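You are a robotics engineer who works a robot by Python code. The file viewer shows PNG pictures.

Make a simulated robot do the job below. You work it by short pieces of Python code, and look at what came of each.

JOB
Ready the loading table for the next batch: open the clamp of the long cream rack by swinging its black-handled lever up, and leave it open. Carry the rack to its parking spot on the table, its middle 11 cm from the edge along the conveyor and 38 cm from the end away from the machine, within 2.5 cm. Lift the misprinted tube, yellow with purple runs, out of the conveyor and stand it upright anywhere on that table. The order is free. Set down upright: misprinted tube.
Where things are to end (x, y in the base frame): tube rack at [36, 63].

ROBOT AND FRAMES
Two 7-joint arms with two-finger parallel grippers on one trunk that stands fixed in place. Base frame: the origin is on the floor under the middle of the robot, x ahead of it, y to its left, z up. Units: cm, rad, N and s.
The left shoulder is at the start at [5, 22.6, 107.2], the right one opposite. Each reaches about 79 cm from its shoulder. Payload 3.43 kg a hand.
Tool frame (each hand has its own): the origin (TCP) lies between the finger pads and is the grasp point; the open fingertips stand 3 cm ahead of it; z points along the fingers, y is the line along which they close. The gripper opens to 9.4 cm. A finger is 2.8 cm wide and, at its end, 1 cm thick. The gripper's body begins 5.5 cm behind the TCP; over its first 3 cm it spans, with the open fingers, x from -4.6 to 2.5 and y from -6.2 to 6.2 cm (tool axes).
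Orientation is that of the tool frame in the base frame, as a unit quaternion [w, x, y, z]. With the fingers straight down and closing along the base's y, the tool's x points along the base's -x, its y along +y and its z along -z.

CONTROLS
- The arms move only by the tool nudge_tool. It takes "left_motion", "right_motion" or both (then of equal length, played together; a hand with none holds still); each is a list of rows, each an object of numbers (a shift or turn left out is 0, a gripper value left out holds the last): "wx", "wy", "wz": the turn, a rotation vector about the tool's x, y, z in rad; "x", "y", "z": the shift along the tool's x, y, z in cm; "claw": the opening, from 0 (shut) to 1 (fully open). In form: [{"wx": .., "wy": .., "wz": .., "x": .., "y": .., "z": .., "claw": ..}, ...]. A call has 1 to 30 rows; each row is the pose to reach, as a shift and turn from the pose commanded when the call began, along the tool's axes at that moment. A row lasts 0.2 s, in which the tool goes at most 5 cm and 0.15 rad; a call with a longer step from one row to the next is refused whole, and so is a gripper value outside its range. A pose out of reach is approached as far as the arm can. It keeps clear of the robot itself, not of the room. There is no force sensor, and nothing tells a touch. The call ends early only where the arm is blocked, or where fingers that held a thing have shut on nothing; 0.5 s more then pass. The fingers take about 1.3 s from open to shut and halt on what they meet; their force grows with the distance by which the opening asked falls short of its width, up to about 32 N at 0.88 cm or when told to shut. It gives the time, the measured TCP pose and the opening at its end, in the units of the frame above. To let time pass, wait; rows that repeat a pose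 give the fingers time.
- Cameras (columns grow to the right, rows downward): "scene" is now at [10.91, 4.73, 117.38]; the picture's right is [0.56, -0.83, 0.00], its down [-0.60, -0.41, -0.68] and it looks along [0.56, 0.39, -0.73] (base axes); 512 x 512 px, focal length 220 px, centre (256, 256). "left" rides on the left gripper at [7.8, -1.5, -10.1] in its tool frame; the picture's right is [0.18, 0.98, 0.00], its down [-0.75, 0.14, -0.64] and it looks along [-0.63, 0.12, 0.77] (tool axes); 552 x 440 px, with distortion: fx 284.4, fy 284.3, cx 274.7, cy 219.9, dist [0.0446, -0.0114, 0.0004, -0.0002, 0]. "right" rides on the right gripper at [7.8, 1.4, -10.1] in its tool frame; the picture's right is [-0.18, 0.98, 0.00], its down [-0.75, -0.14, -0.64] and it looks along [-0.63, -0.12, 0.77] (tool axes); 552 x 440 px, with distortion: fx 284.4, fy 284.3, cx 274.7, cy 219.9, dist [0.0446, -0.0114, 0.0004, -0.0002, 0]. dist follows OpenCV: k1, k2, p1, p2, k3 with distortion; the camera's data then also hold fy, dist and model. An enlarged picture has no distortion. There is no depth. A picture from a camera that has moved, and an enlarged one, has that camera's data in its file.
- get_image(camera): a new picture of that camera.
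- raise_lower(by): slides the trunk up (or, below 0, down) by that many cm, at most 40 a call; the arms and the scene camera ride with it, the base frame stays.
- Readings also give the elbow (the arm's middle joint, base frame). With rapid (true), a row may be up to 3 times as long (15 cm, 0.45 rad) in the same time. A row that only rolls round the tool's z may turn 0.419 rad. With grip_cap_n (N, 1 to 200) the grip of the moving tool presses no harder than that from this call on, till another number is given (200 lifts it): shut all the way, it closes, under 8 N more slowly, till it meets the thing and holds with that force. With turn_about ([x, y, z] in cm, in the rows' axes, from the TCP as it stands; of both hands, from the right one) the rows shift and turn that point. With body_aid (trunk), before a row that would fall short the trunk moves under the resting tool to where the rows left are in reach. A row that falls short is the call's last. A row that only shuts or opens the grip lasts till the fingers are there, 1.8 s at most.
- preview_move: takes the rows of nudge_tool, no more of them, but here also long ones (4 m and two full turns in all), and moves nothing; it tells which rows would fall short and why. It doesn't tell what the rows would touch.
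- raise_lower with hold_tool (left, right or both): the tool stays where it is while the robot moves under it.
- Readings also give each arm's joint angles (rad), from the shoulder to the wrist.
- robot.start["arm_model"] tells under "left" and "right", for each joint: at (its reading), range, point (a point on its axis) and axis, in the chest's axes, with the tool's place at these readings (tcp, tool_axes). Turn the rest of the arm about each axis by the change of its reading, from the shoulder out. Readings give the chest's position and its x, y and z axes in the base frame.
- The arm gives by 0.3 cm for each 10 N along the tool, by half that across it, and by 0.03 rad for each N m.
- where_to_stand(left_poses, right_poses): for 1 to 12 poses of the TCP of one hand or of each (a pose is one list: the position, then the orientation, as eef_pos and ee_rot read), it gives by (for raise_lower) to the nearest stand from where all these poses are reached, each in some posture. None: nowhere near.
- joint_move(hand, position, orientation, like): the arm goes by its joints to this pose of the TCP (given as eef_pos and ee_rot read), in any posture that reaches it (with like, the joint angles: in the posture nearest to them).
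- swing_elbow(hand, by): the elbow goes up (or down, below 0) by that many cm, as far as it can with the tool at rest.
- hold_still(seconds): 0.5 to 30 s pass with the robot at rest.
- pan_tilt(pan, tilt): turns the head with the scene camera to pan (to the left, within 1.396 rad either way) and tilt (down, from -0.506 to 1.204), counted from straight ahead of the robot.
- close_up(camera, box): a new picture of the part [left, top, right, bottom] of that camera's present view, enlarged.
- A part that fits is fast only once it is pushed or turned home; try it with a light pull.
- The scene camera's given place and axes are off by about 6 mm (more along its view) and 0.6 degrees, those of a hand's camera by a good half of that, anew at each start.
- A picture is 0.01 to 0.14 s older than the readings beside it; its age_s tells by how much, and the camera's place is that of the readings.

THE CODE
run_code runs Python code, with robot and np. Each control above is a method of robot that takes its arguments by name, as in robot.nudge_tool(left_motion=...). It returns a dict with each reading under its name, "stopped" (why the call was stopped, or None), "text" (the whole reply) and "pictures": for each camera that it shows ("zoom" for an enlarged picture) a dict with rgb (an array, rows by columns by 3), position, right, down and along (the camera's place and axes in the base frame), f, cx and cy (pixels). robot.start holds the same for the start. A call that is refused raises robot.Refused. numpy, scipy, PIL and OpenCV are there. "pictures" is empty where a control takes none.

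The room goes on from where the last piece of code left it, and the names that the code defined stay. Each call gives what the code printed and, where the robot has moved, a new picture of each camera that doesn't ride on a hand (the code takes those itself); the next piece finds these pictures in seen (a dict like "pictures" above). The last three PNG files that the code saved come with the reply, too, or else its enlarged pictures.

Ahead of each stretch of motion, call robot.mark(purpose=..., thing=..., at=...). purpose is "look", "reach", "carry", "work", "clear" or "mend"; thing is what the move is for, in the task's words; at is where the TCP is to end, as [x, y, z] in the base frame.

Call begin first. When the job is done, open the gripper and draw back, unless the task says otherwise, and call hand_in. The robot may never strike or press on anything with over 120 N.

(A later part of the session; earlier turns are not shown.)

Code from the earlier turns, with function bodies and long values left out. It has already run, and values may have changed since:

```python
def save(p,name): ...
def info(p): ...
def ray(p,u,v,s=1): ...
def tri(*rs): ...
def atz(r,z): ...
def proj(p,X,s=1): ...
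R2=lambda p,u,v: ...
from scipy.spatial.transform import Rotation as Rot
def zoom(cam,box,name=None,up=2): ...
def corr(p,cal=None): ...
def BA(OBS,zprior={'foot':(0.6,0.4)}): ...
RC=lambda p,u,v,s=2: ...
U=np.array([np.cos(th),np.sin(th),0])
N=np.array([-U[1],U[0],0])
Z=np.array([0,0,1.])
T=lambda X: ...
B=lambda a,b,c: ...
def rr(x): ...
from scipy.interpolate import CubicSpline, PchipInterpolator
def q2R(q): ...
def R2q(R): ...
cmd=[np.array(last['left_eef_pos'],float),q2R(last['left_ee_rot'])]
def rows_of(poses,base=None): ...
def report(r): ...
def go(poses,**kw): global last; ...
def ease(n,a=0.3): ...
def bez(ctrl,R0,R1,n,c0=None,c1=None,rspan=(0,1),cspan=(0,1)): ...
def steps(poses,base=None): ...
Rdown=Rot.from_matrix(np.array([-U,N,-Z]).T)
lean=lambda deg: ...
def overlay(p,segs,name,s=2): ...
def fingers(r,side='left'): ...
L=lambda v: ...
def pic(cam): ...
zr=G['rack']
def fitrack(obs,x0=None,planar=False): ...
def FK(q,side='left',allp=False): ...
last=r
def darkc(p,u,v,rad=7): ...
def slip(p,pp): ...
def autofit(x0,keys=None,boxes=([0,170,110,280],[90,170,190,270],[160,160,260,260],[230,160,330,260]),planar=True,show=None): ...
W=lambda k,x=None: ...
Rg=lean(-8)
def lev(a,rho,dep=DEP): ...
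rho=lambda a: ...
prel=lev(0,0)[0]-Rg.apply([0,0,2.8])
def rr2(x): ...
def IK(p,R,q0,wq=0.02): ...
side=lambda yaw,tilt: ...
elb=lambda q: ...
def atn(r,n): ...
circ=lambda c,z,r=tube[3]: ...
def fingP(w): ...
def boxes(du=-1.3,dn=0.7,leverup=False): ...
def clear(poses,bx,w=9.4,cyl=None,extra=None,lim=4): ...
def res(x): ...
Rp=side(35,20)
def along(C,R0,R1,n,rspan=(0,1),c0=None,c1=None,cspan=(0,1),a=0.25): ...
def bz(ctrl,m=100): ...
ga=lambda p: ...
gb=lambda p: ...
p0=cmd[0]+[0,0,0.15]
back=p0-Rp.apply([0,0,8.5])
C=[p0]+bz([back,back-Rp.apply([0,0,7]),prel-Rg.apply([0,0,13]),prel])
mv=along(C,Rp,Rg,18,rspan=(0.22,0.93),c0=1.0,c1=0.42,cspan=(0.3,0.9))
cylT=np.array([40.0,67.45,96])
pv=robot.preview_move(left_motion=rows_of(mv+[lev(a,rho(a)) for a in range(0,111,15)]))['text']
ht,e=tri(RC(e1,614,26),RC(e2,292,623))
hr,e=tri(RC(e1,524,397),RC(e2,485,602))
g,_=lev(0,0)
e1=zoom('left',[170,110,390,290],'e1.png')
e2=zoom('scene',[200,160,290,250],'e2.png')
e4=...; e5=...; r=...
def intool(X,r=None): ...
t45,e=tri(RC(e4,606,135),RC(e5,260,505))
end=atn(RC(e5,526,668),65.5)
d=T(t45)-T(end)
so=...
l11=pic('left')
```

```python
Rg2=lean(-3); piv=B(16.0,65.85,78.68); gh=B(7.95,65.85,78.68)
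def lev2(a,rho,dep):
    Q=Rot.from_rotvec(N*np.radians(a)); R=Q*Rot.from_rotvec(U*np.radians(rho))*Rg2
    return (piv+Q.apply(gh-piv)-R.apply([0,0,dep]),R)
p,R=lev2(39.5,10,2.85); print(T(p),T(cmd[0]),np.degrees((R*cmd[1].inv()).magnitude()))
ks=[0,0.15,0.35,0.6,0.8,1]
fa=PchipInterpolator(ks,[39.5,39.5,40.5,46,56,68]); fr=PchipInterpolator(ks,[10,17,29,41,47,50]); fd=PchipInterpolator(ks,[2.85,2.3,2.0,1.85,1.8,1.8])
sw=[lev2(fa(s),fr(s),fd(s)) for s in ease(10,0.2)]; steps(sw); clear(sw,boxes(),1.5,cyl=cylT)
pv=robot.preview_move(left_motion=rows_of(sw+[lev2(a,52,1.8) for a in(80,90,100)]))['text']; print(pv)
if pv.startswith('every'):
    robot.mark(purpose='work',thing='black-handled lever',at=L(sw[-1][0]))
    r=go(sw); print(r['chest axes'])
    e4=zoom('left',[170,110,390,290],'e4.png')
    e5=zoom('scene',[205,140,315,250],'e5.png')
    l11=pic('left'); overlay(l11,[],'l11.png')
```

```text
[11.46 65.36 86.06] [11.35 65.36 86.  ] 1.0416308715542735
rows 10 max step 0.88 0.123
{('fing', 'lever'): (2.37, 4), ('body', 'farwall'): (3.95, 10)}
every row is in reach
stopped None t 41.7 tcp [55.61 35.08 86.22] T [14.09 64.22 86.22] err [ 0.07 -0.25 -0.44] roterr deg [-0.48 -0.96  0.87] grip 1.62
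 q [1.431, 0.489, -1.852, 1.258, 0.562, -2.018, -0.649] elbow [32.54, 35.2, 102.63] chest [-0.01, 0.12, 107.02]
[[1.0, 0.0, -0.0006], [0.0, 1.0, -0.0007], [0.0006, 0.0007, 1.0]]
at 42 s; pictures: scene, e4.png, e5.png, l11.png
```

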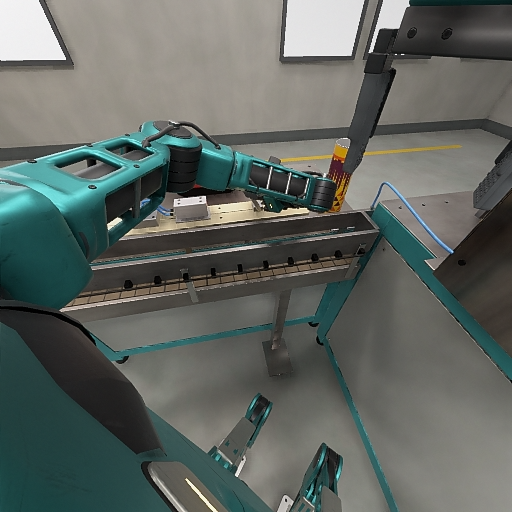

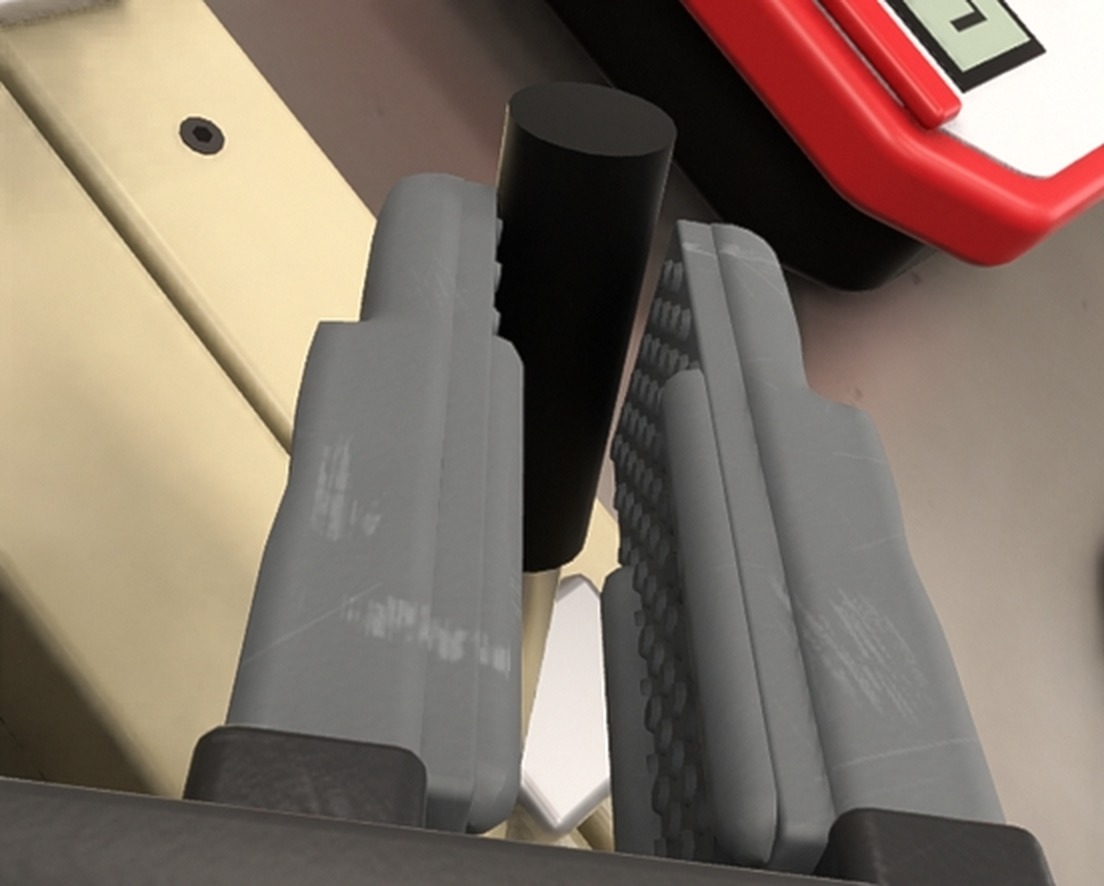

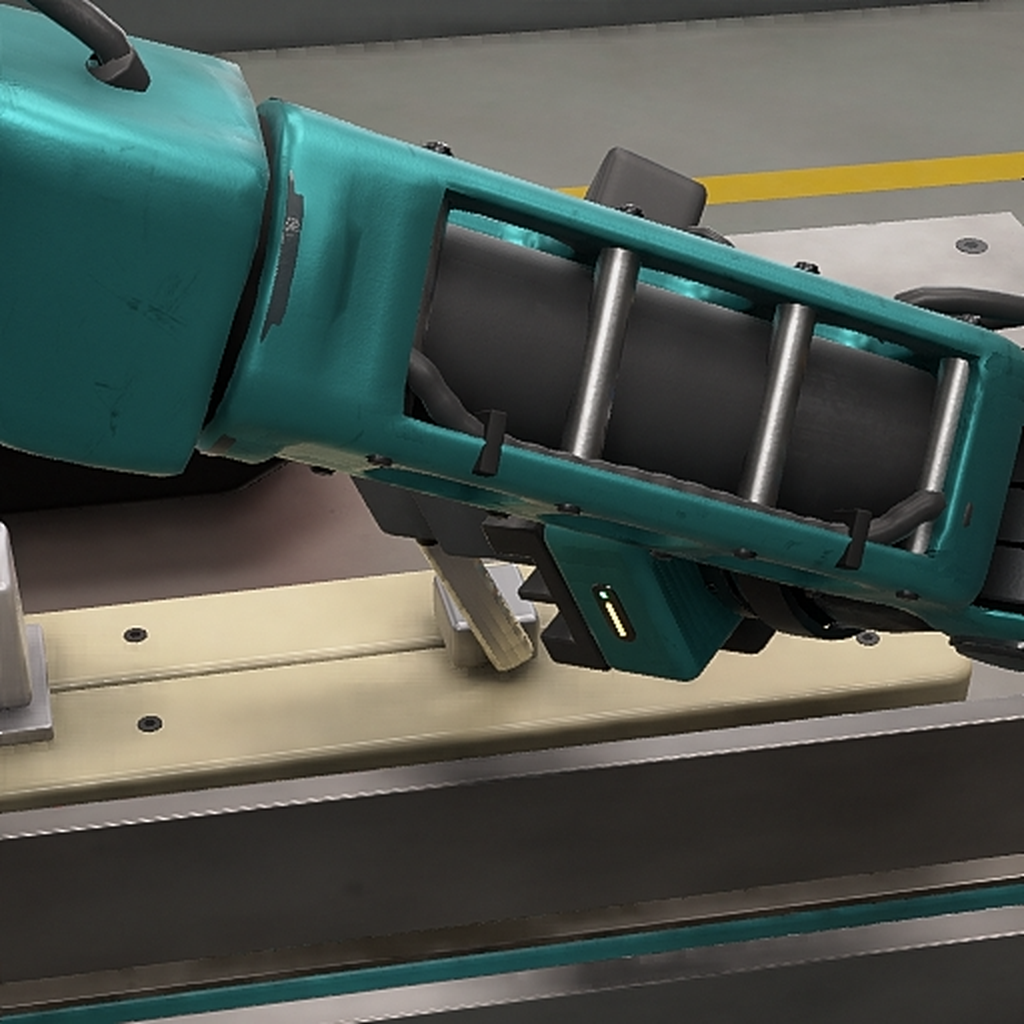

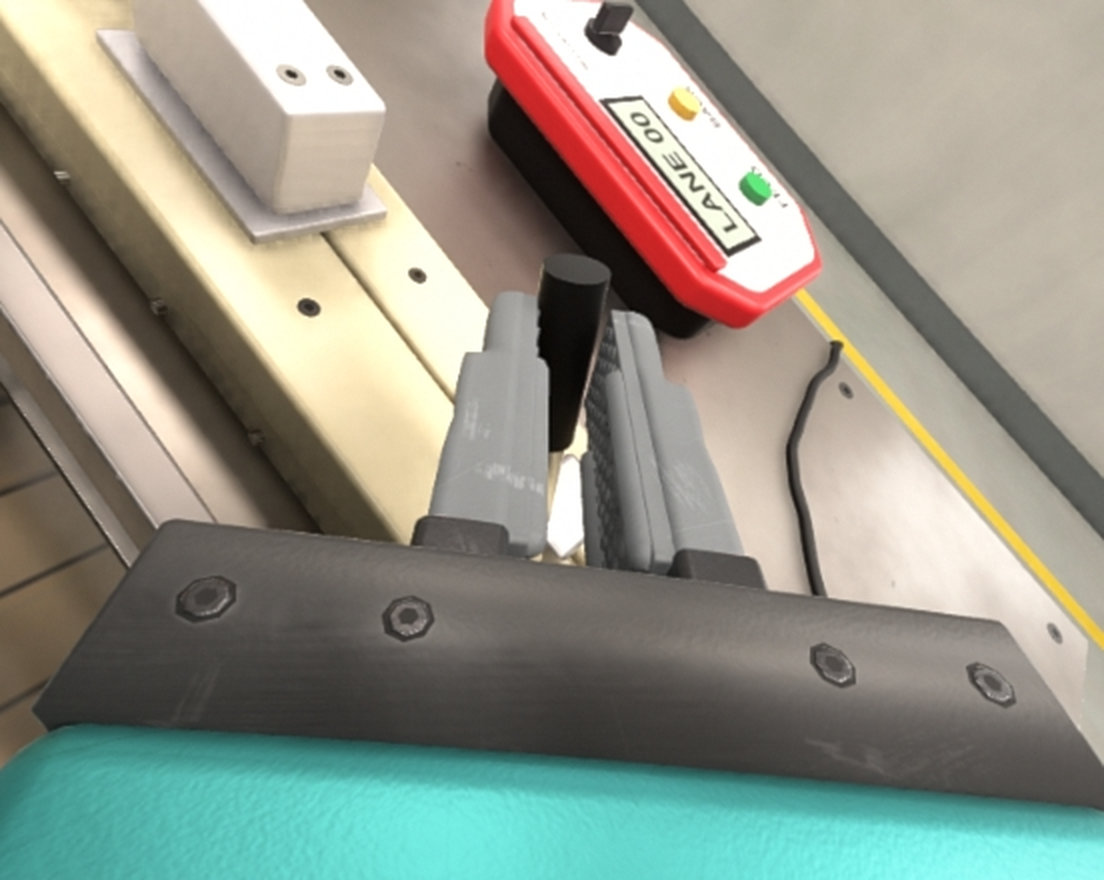

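```python
so=[('screwA far',e5,135,635),('screwA near',e5,149,723),('screwF near',e5,868,638),('screwA far',e4,202,135),('screwA near',l11,309,307),('blk s3',l11,291,74),('blk s4',l11,339,73)]
fitrack(so); xr=fitrack(so,planar=True)
n_l=T(W('handle root'))[1]+0.05; print('lever plane',n_l,'hinge u',(T(W('hinge far-left top'))[0]+T(W('hinge far-right top'))[0])/2)
tip=atn(RC(e4,592,119),n_l); print('tip',T(tip),intool(tip)); root=atn(RC(e4,530,540),n_l); print('root',T(root),intool(root))
a_=T(atn(RC(e5,497,670),n_l-0.3)); b_=T(atn(RC(e5,422,548),n_l-0.3)); d=b_-a_; print(a_,b_,'angle',np.degrees(np.arctan2(d[2],-d[0])))
print('end mid',T(atn(RC(e5,516,664),n_l-0.3)))
# size of the handle's end face gives its range
for nm,w_,u,v in (('start',180,615,149),('45',172,606,135),('now',168,592,119)):
    print(nm,1.5*2*e4['f']/w_)
```

```text
shift [-1.22  1.14 -0.23] rot deg [-2.25 -0.59  1.04] rms 4.77 centre [45.97 50.42 77.03] [-3.6  68.14 77.03]
shift [-1.11  1.02 -0.  ] rot deg [-0.02  0.01  1.4 ] rms 5.29 centre [45.96 50.26 77.25] [-3.49 68.02 77.25]
lever plane 66.30692352673893 hinge u 16.02796098597473
tip [11.86 66.31 87.42] [2.11 0.17 2.5 ]
root [14.29 66.31 82.96] [-2.95  0.55  2.45]
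[15.65 66.01 78.03] [13.25 66.01 82.83] angle 63.40867282724043
end mid [16.28 66.01 78.18]
start 11.71
45 12.254651162790699
now 12.546428571428573
at 42 s; pictures: none, as the robot has not moved
```

```python
ax=Rot.from_rotvec(Z*np.radians(1.4)).apply(N); piv=B(16.05,66.3,78.85)
def turn(da,n):
    p0,R0=cmd[0].copy(),cmd[1]
    return [(piv+Rot.from_rotvec(ax*np.radians(a)).apply(p0-piv),Rot.from_rotvec(ax*np.radians(a))*R0) for a in da*ease(n)]
clear(turn(36,12),boxes(-1.1,1.1),1.5,cyl=cylT); print(robot.preview_move(left_motion=rows_of(turn(36,6)))['text'])
sw=turn(15,4); robot.mark(purpose='work',thing='black-handled lever',at=L(sw[-1][0]))
r=go(sw); print(r['chest axes'])
e4=zoom('left',[170,110,390,290],'e4.png')
e5=zoom('scene',[205,140,315,250],'e5.png')
```

```text
{('body', 'farwall'): (0.67, 12), ('body', 'nearwall'): (0.7, 12), ('body', 'rail'): (2.57, 12)}
every row is in reach
stopped stopped in row 4 (left hand): the held thing left the tool; the commanded pose is now the measured one t 43.0 tcp [57.23 33.73 86.89] T [16.19 64.43 86.89] err [ 0.08 -0.1  -0.04] roterr deg [-0.19 -1.18  0.05] grip 0.02
 q [1.471, 0.325, -2.054, 1.056, 0.639, -2.009, -0.822] elbow [34.32, 30.51, 103.26] chest [0.0, -0.05, 107.26]
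clock: 43.0
left_eef_pos: [57.23, 33.73, 86.89]
left_ee_rot: [-0.411, 0.536, 0.537, 0.506]
left_grip_width: 0.02
left_joint angles: [1.471, 0.325, -2.054, 1.056, 0.639, -2.009, -0.822]
left_elbow: [34.32, 30.51, 103.26]
right_eef_pos: [34.4, 4.07, 110.22]
right_ee_rot: [0.0, 0.0, 1.0, 0.0]
right_grip_width: 9.41
right_joint angles: [2.218, 0.136, -1.576, 1.555, -0.929, 1.656, -1.695]
right_elbow: [29.34, -24.66, 125.23]
left joints allow a turn about the tool's z of: [2.269, -3.84]
trunk travel left (down, up): [-10.0, 16.7]
chest position: [0.0, -0.05, 107.26]
chest axes: [[1.0, 0.0, -0.0001], [0.0, 1.0, 0.0], [0.0001, 0.0, 1.0]]
head pan, tilt: [0.6, 0.819]
stopped in row 4 (left hand): the held thing left the tool; the commanded pose is now the measured one
[[1.0, 0.0, -0.0001], [0.0, 1.0, 0.0], [0.0001, 0.0, 1.0]]
at 43 s; pictures: scene, e4.png, e5.png
```

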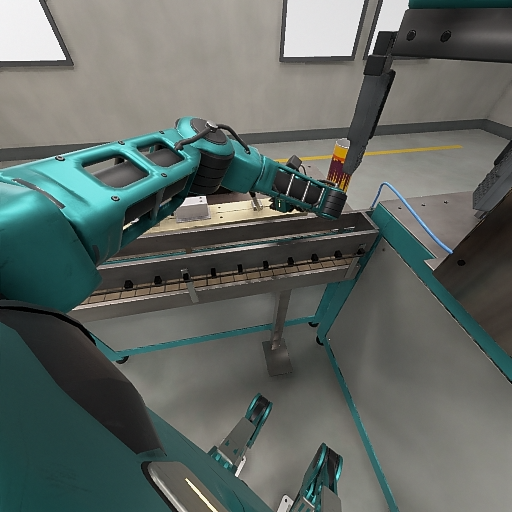

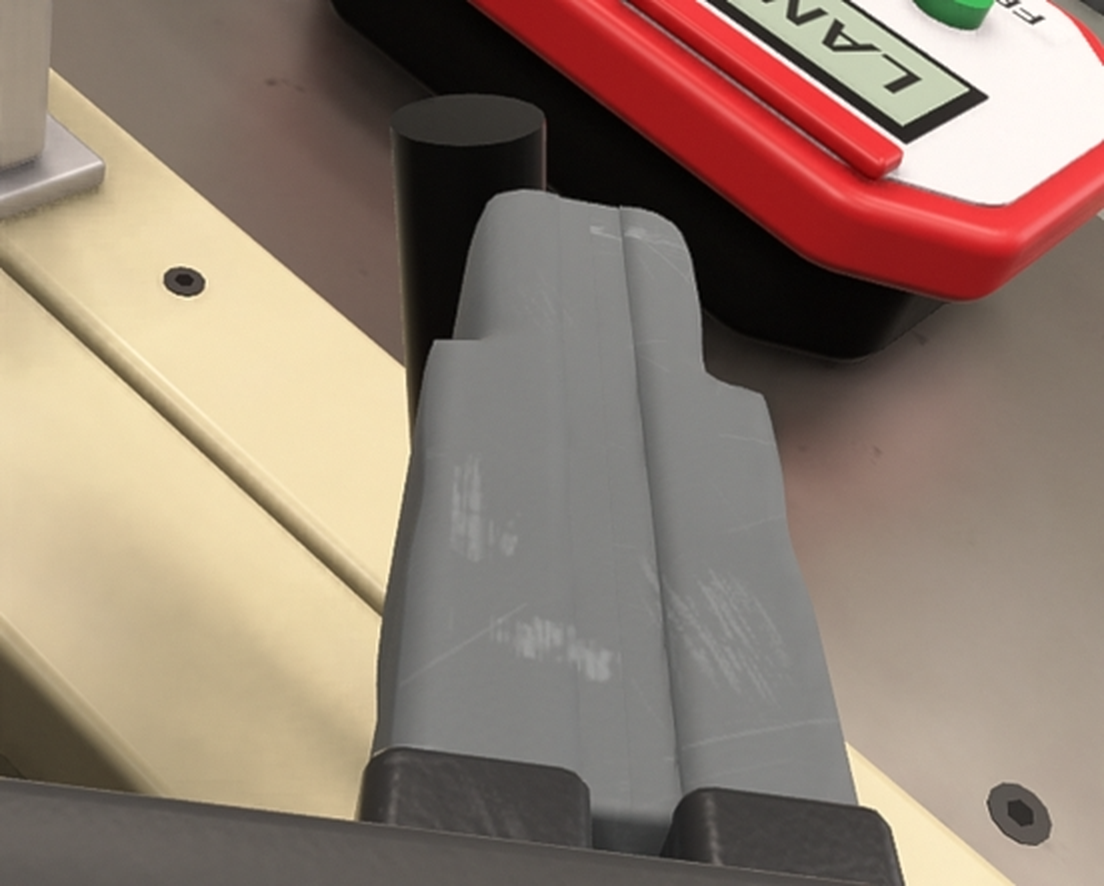

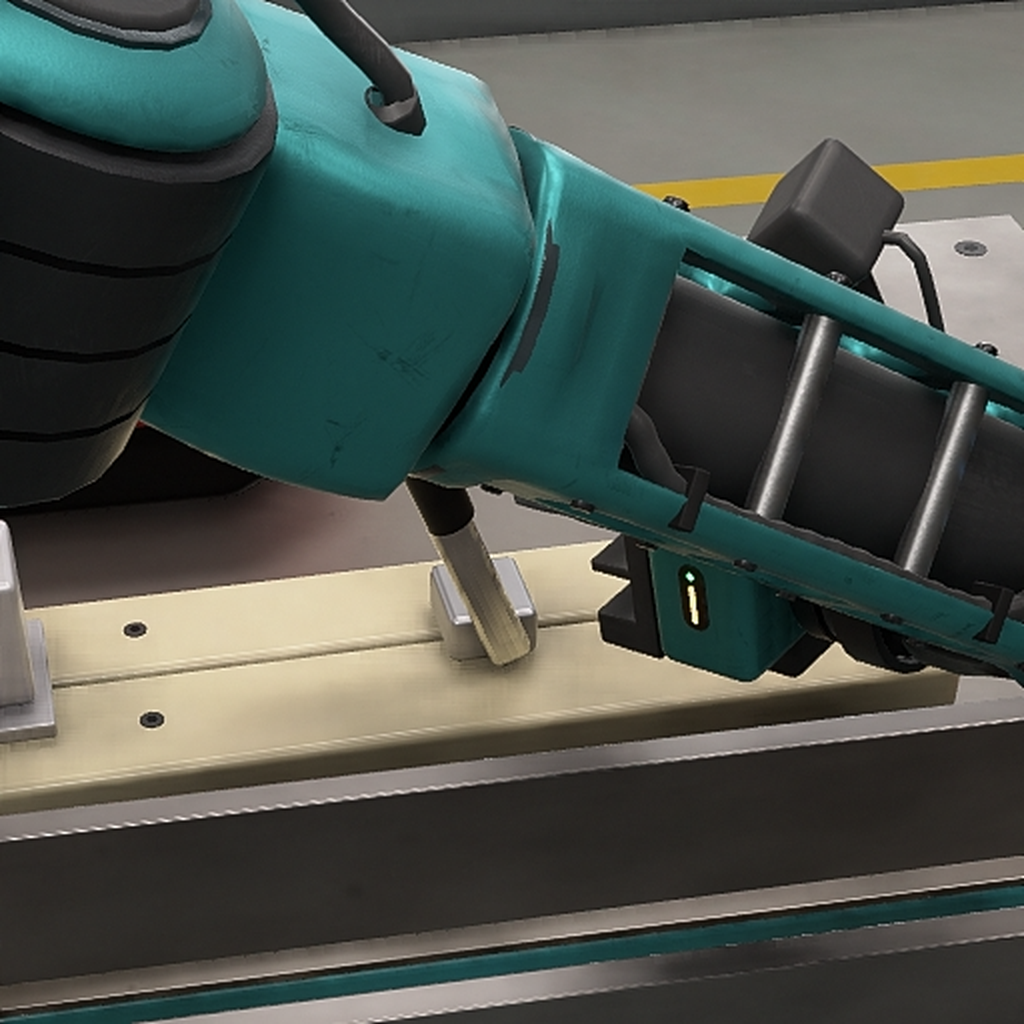

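```python
cmd[0]=np.array(last['left_eef_pos']); cmd[1]=q2R(last['left_ee_rot'])
l12=pic('left'); overlay(l12,[],'l12.png')
so=[('screwA far',e5,135,629),('screwA near',e5,152,719),('screwA far',e4,184,281),('hinge far-left top',e5,433,565)]
xr=fitrack(so,planar=True)
for k in ('screwA near','blk s3','blk s4'):
    uv=proj(corr(l12),W(k),2); c=darkc(l12,*uv); print(k,uv,c); so.append((k,l12,*c))
xr=fitrack(so,planar=True)
n_l=T(W('handle root'))[1]+0.1; print('lever plane',n_l,'hinge u',(T(W('hinge far-left top'))[0]+T(W('hinge far-right top'))[0])/2)
tip=atn(RC(e4,468,120),n_l); print('tip',T(tip),intool(tip),np.linalg.norm(tip-corr(e4)['position']),1.56*2*e4['f']/155)
root=atn(RC(e5,452,522),n_l); print('root',T(root),intool(root))
a_=T(atn(RC(e5,494,664),n_l-0.3)); b_=T(atn(RC(e5,436,540),n_l-0.3)); d=b_-a_; print(a_,b_,'angle',np.degrees(np.arctan2(d[2],-d[0])))
a_=T(atn(RC(e5,530,652),n_l-0.3)); b_=T(atn(RC(e5,472,530),n_l-0.3)); d=b_-a_; print(a_,b_,'angle',np.degrees(np.arctan2(d[2],-d[0])))
```

```text
shift [-1.14  1.32 -0.  ] rot deg [-0.01 -0.    2.44] rms 5.37 centre [46.16 50.49 77.26] [-3.52 68.32 77.26]
screwA near [315.88 372.15] [314.57 375.19]
blk s3 [270.12 181.36] [272.68 187.5 ]
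blk s4 [311.83 173.61] [313.84 180.19]
shift [-1.09  1.29 -0.  ] rot deg [-0.01  0.01  2.6 ] rms 4.89 centre [46.17 50.43 77.25] [-3.47 68.29 77.25]
lever plane 66.93109859167743 hinge u 15.990956537911092
tip [12.58 66.93 87.44] [ 1.3  -1.06  4.1 ] 15.15562482902901 14.14265806451613
root [14.36 66.93 83.15] [-3.24 -0.15  3.62]
[15.69 66.63 77.92] [13.8  66.63 82.76] angle 68.71430852779821
[16.89 66.63 78.23] [14.93 66.63 82.98] angle 67.66136222261069
at 43 s; pictures: l12.png
```

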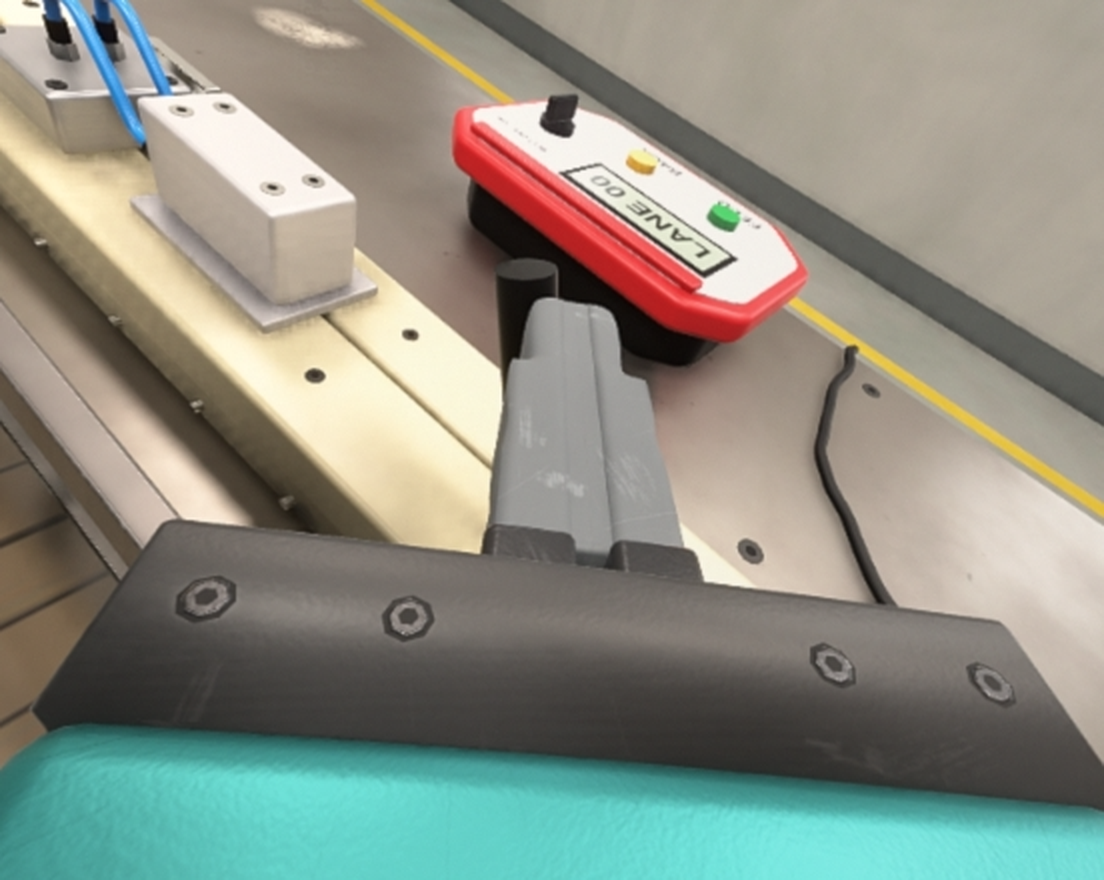

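```python
Y=Rot.from_rotvec(Z*np.radians(2.5)); ax=Y.apply(N); piv=B(16.0,66.85,78.8)
def lev3(a,rho,dep,rad=7.5,ln=-11):
    Q=Y*Rot.from_rotvec(N*np.radians(a)); R=Q*Rot.from_rotvec(U*np.radians(rho))*lean(ln)
    return (piv+Q.apply(-U*rad)-R.apply([0,0,dep]),R)
g,Rq=lev3(68.3,68,1.5)
mv=[(cmd[0].copy(),cmd[1],0.5)]+bez([cmd[0],lev3(68.3,60,3.2)[0],g],cmd[1],Rq,5,0.5,0.4)+[(g,Rq,0.0)]
steps(mv)
for ps in mv: print([ps[1].inv().apply(X-ps[0]) for X in (tip,root)])
clear(mv+[lev3(a,68,1.5) for a in(80,90,100,110)],boxes(-1.1,1.9),cyl=cylT)
pv=robot.preview_move(left_motion=rows_of(mv+[lev3(a,68,1.5) for a in(80,90,100,110)]))['text']; print(pv)
if pv.startswith('every'):
    robot.mark(purpose='mend',thing='black-handled lever',at=L(g))
    r=go(mv); print(r['chest axes'])
    e6=zoom('scene',[205,140,315,250],'e6.png')
    if 1.3<r['left_grip_width']<2.2:
        sw=turn(14,4); robot.mark(purpose='work',thing='black-handled lever',at=L(sw[-1][0]))
        r=go(sw); print(r['chest axes'])
    e4=zoom('left',[170,110,390,290],'e4.png')
    e5=zoom('scene',[205,140,315,250],'e5.png')
```

```text
rows 7 max step 0.75 0.109
[array([ 1.3 , -1.06,  4.1 ]), array([-3.24, -0.15,  3.62])]
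[array([ 1.38, -0.87,  3.85]), array([-3.19, -0.04,  3.54])]
[array([ 1.51, -0.49,  3.27]), array([-3.1 ,  0.14,  3.29])]
[array([ 1.64, -0.18,  2.55]), array([-2.98,  0.22,  2.9 ])]
[array([1.76, 0.02, 1.76]), array([-2.85,  0.18,  2.41])]
[array([1.8 , 0.11, 1.36]), array([-2.79,  0.14,  2.15])]
[array([1.8 , 0.11, 1.36]), array([-2.79,  0.14,  2.15])]
{('body', 'farwall'): (1.28, 11), ('fing', 'lever'): (3.7, 6), ('body', 'nearwall'): (2.79, 11)}
every row is in reach
stopped None t 46.5 tcp [56.06 36.25 86.12] T [13.57 65.36 86.12] err [-0.12 -0.02 -0.12] roterr deg [ 0.15 -0.01  0.08] grip 1.64
 q [1.539, 0.648, -2.026, 1.543, 0.483, -1.794, -0.595] elbow [29.93, 39.38, 105.56] chest [-0.02, -0.04, 107.25]
[[1.0, 0.0, 0.0002], [0.0, 1.0, -0.0002], [-0.0002, 0.0002, 1.0]]
stopped None t 47.6 tcp [57.35 35.11 86.37] T [15.29 65.48 86.37] err [-0.27  0.02 -0.22] roterr deg [ 0.1  -0.92  0.4 ] grip 1.68
 q [1.538, 0.527, -2.068, 1.401, 0.525, -1.843, -0.791] elbow [31.97, 36.4, 105.16] chest [-0.03, -0.01, 107.25]
[[1.0, 0.0, 0.0003], [0.0, 1.0, -0.0005], [-0.0003, 0.0005, 1.0]]
at 48 s; pictures: scene, e6.png, e4.png, e5.png
```

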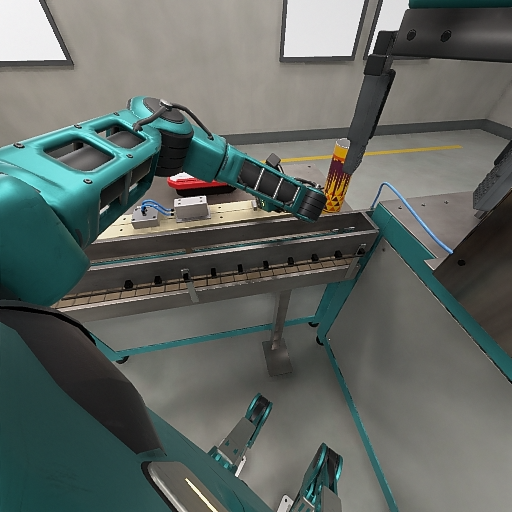

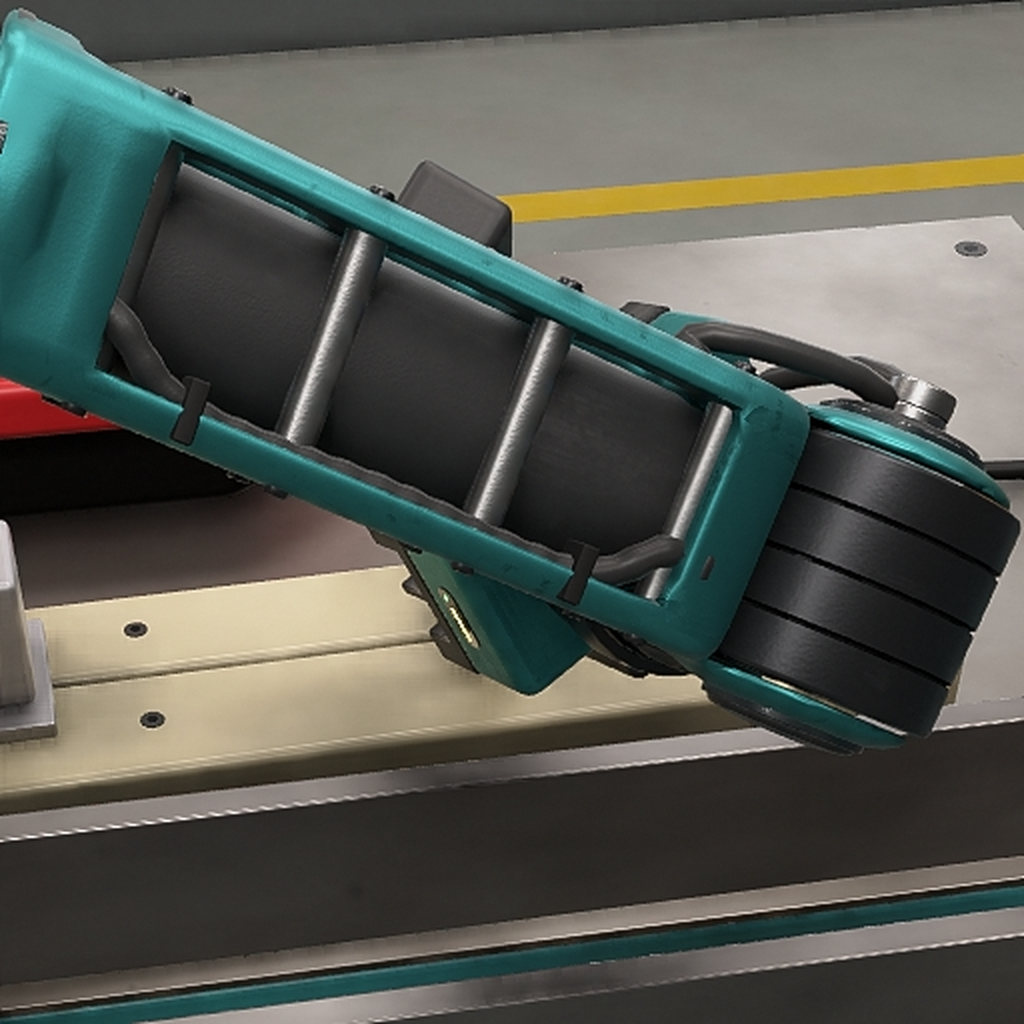

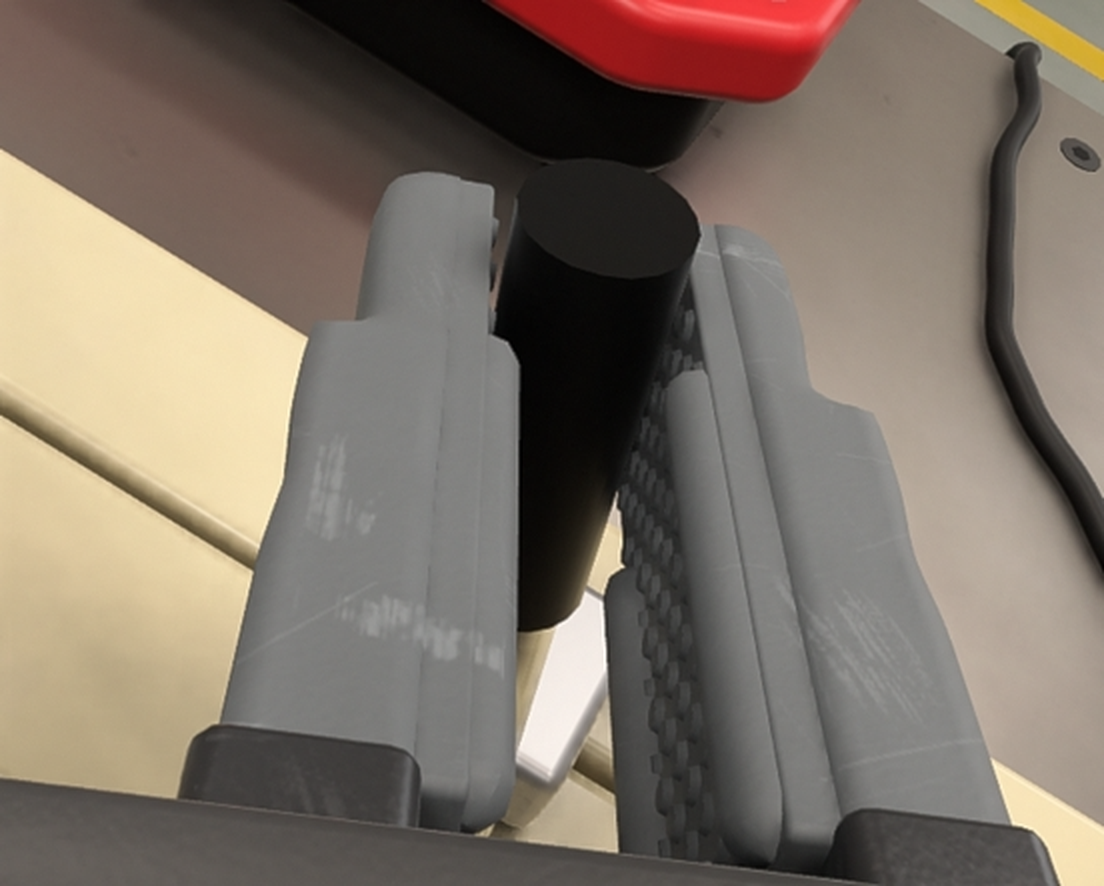

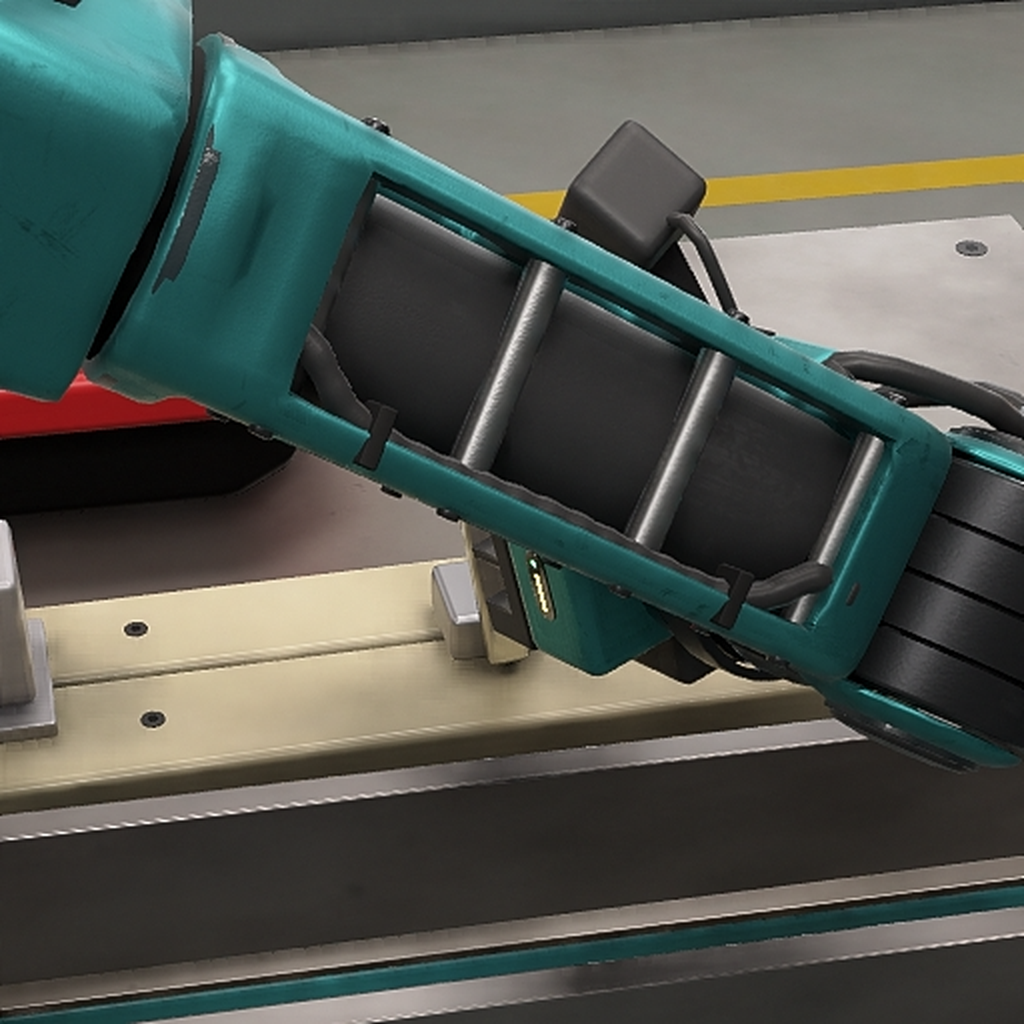

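```python
def ang(p,a,b,n): 
    d=T(atn(RC(p,*b),n))-T(atn(RC(p,*a),n)); return np.degrees(np.arctan2(d[2],-d[0]))
print(ang(e5,(489,660),(460,522),67.0))
sw=turn(11,4); robot.mark(purpose='work',thing='black-handled lever',at=L(sw[-1][0]))
r=go(sw); print(r['chest axes'])
e4=zoom('left',[170,110,390,290],'e4.png')
e7=zoom('scene',[205,140,315,250],'e7.png')
print(darkc(e5,153,719),darkc(e7,160,719,10))
```

```text
79.50460914769543
stopped None t 48.7 tcp [58.34 34.07 86.41] T [16.73 65.46 86.41] err [-0.33 -0.07 -0.13] roterr deg [ 0.09 -1.04  0.27] grip 1.73
 q [1.524, 0.429, -2.114, 1.278, 0.543, -1.864, -0.955] elbow [33.32, 33.6, 104.88] chest [-0.09, 0.1, 107.23]
[[1.0, 0.0001, 0.0003], [-0.0001, 1.0, -0.0007], [-0.0003, 0.0007, 1.0]]
[152.95 719.48] [153.41 719.77]
at 49 s; pictures: scene, e4.png, e7.png
```

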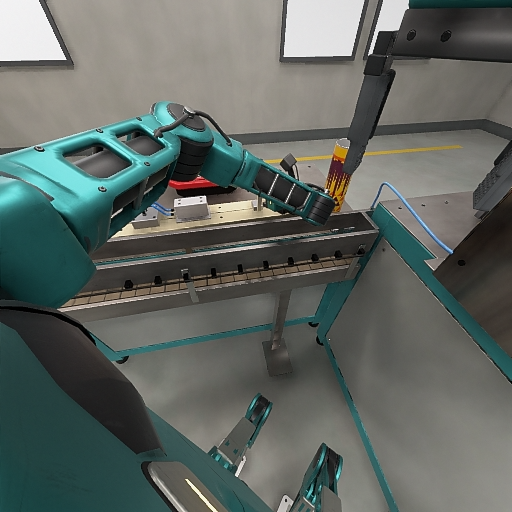

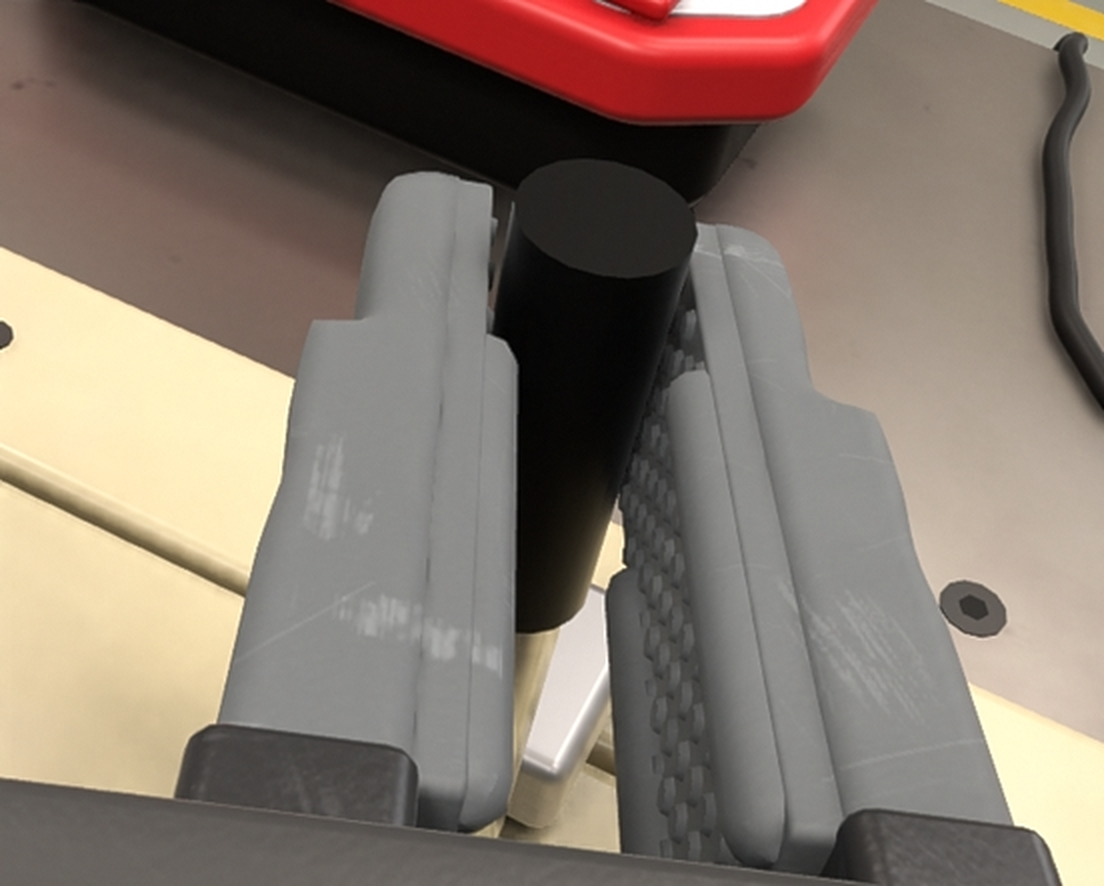

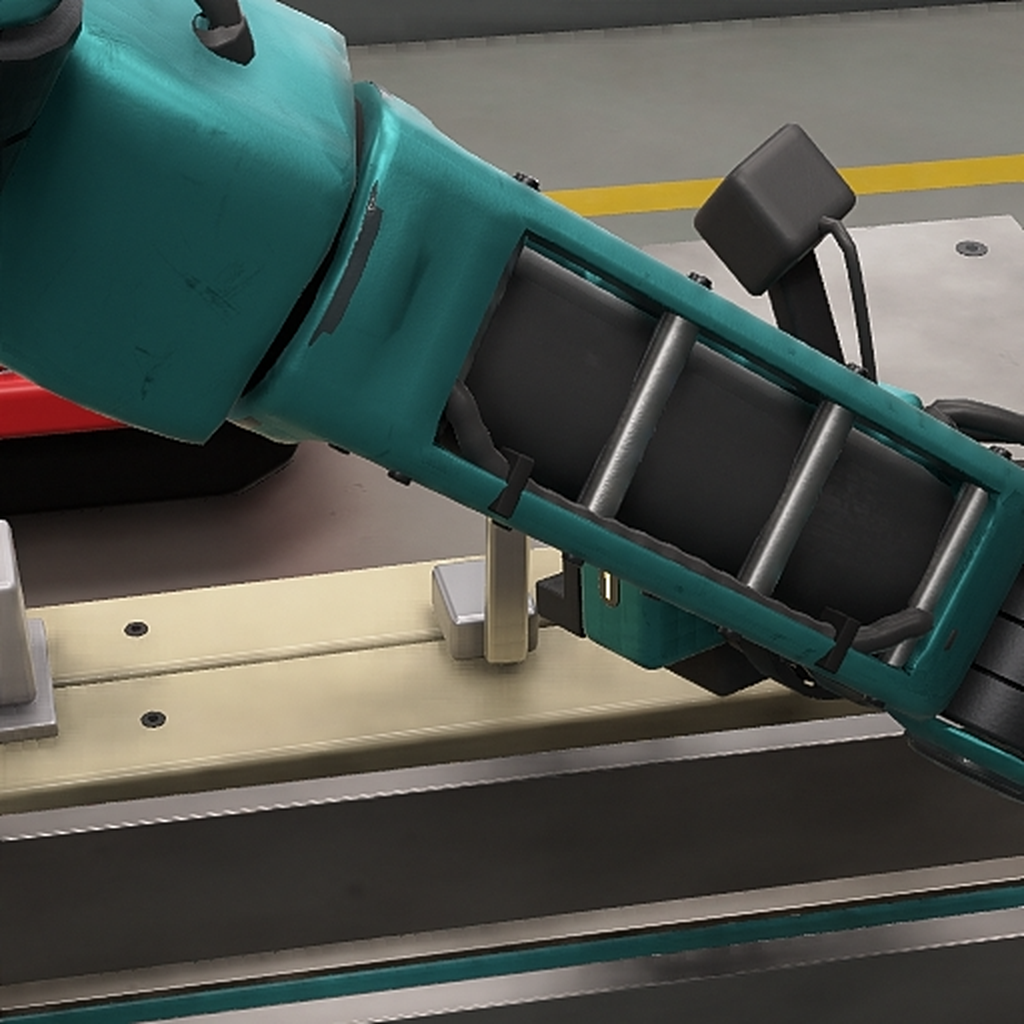

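```python
print(ang(e7,(485,655),(486,522),67.0),ang(e7,(526,655),(527,535),66.65))
sw=turn(9,3); clear(sw,boxes(-1.1,1.9),1.7,cyl=cylT); robot.mark(purpose='work',thing='black-handled lever',at=L(sw[-1][0]))
r=go(sw); print(r['chest axes'])
e4=zoom('left',[170,110,390,290],'e4.png')
e8=zoom('scene',[205,140,315,250],'e8.png')
print(darkc(e7,153,719),darkc(e8,160,719,12))
```

```text
89.82538940021253 89.01147071796889
{('body', 'farwall'): (2.18, 3)}
stopped None t 49.9 tcp [59.09 33.57 86.42] T [17.61 65.64 86.42] err [-0.65  0.06  0.13] roterr deg [ 0.73 -1.12  0.56] grip 2.12
 q [1.504, 0.351, -2.157, 1.161, 0.552, -1.874, -1.094] elbow [34.04, 31.23, 104.52] chest [-0.14, 0.1, 107.24]
[[1.0, 0.0, 0.0009], [0.0, 1.0, -0.0008], [-0.0009, 0.0008, 1.0]]
[153.41 719.77] [180.82 715.21]
at 50 s; pictures: scene, e4.png, e8.png
```

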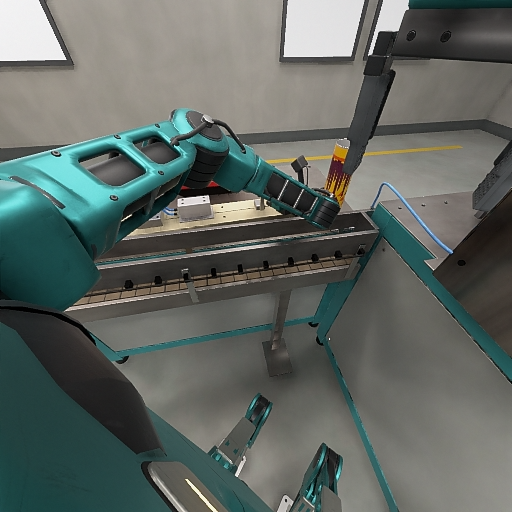

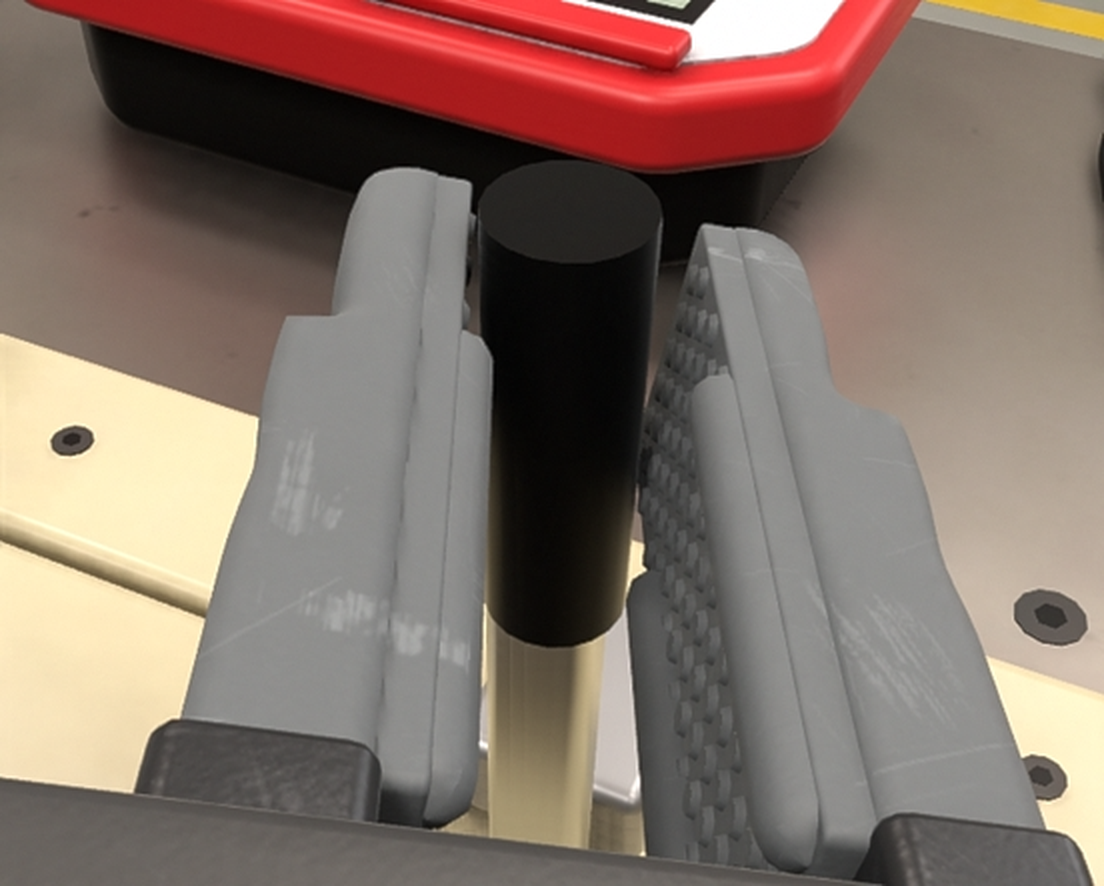

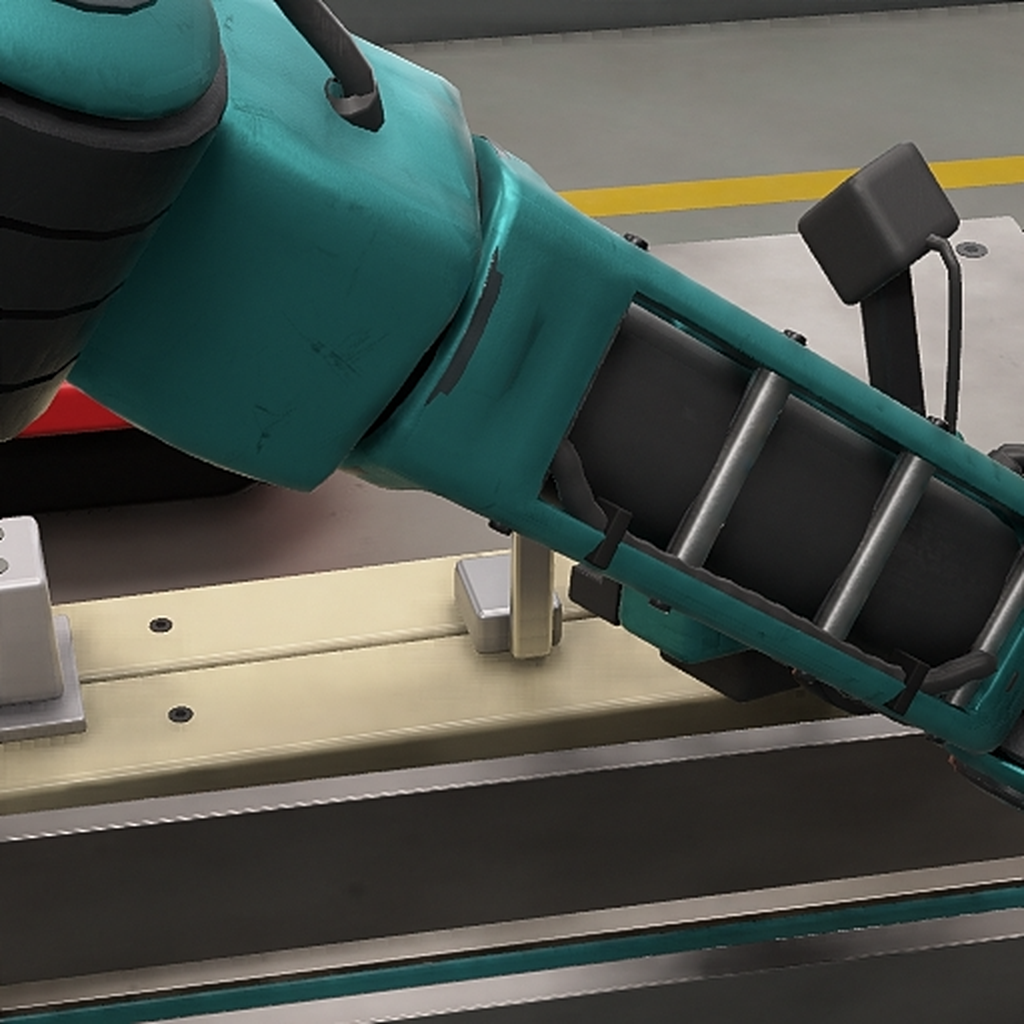

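```python
so=[('screwA far',e8,161,625),('screwA near',e8,181,715),('screwA far',e4,72,440),('screwB far',e4,1040,777)]
xr=fitrack(so,planar=True)
xr=autofit(xr)
bcW=lambda: np.mean([W('blk s%d'%i) for i in(1,2,3,4)],axis=0)
b=T(bcW()); yaw=xr[5]; Rb=Rot.from_rotvec(Z*yaw)*Rdown; print(b,np.degrees(yaw))
un=turn(-5,1)[0]
preb=B(b[0],b[1]+0.9,87.0); back=un[0]-un[1].apply([0,0,2.5])+[0,0,0.7]
C=[un[0]]+bz([back,back-un[1].apply([0,0,5])+[0,0,2.5],preb+B(1,-2,9),preb])
mv=along(C,un[1],Rb,19,rspan=(0.05,0.97),c0=0.55,c1=0.9,cspan=(0.15,0.7),a=0.2); steps(mv,un)
bx=boxes(-0.3,1.4,True); bx['lever']=(16,17.7,66.1,67.9,78,89.1)
clear(along(C,un[1],Rb,80,rspan=(0.05,0.97),c0=0.55,c1=0.9,cspan=(0.15,0.7),a=0.2),bx,cyl=cylT)
pv=robot.preview_move(left_motion=rows_of(mv+[(B(b[0],b[1],81),Rb),(B(-19.6,70.1,82),Rdown),(B(-19.6,68,95),Rdown)]))['text']; print(pv)
q=np.array(last['left_joint angles'])
for ps in mv[::3]+[(B(b[0],b[1],81),Rb),(B(-12,69.5,82),Rdown),(B(-19.6,70.1,82),Rdown)]:
    q,e=IK(ps[0],ps[1],q); print(T(ps[0]),q,round(e,2),elb(q))
```

```text
shift [-0.35  1.45 -0.  ] rot deg [-0.01  0.01  1.38] rms 5.31 centre [46.8  50.02 77.26] [-2.73 68.45 77.26]
['screwA far', 'screwA near']
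shift [-0.4   1.84 -0.  ] rot deg [-0.    0.    1.67] rms 0.03 centre [47.05 50.34 77.26] [-2.78 68.84 77.26]
[-2.84 69.11 82.38] 1.669438718479281
rows 19 max step 1.85 0.123
{('body', 'farwall'): (2.75, 1), ('fing', 'lever'): (0.0, 24), ('fing', 'block'): (1.87, 80), ('fing', 'valve'): (3.24, 80)}
every row is in reach
[17.75 65.24 86.6 ] [ 1.52  0.38 -2.13  1.22  0.55 -1.87 -1.04] 0.0 [  0.77  46.67 104.63]
[18.14 62.17 89.02] [ 1.56  0.4  -1.99  1.29  0.68 -1.99 -0.96] 0.0 [  0.51  46.89 106.03]
[13.12 62.93 91.12] [ 1.63  0.6  -1.85  1.42  0.88 -1.99 -0.81] 0.0 [ -5.2   48.94 108.15]
[ 7.91 64.68 91.94] [ 1.64  0.81 -1.71  1.46  1.05 -1.92 -0.72] 0.0 [-11.63  49.81 108.53]
[ 2.78 66.78 91.71] [ 1.63  1.01 -1.6   1.42  1.24 -1.81 -0.69] 0.0 [-17.55  49.43 108.19]
[-1.7  69.06 89.57] [ 1.56  1.15 -1.52  1.29  1.45 -1.66 -0.72] 0.0 [-21.82  48.41 107.19]
[-2.84 70.01 87.  ] [ 1.49  1.18 -1.5   1.2   1.54 -1.56 -0.74] 0.0 [-22.59  48.14 106.33]
[-2.84 69.11 81.  ] [ 1.38  1.18 -1.54  1.23  1.55 -1.41 -0.72] 0.0 [-22.82  47.97 104.72]
[-12.   69.5  82. ] [ 1.37  1.38 -1.53  1.27  1.58 -1.41 -0.91] 0.0 [-28.3   45.42 105.77]
[-19.6  70.1  82. ] [ 1.35  1.5  -1.54  1.2   1.63 -1.38 -1.09] 0.0 [-31.13  43.51 106.34]
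at 50 s; pictures: scene, 150_zoom.png, 151_zoom.png, 152_zoom.png
```

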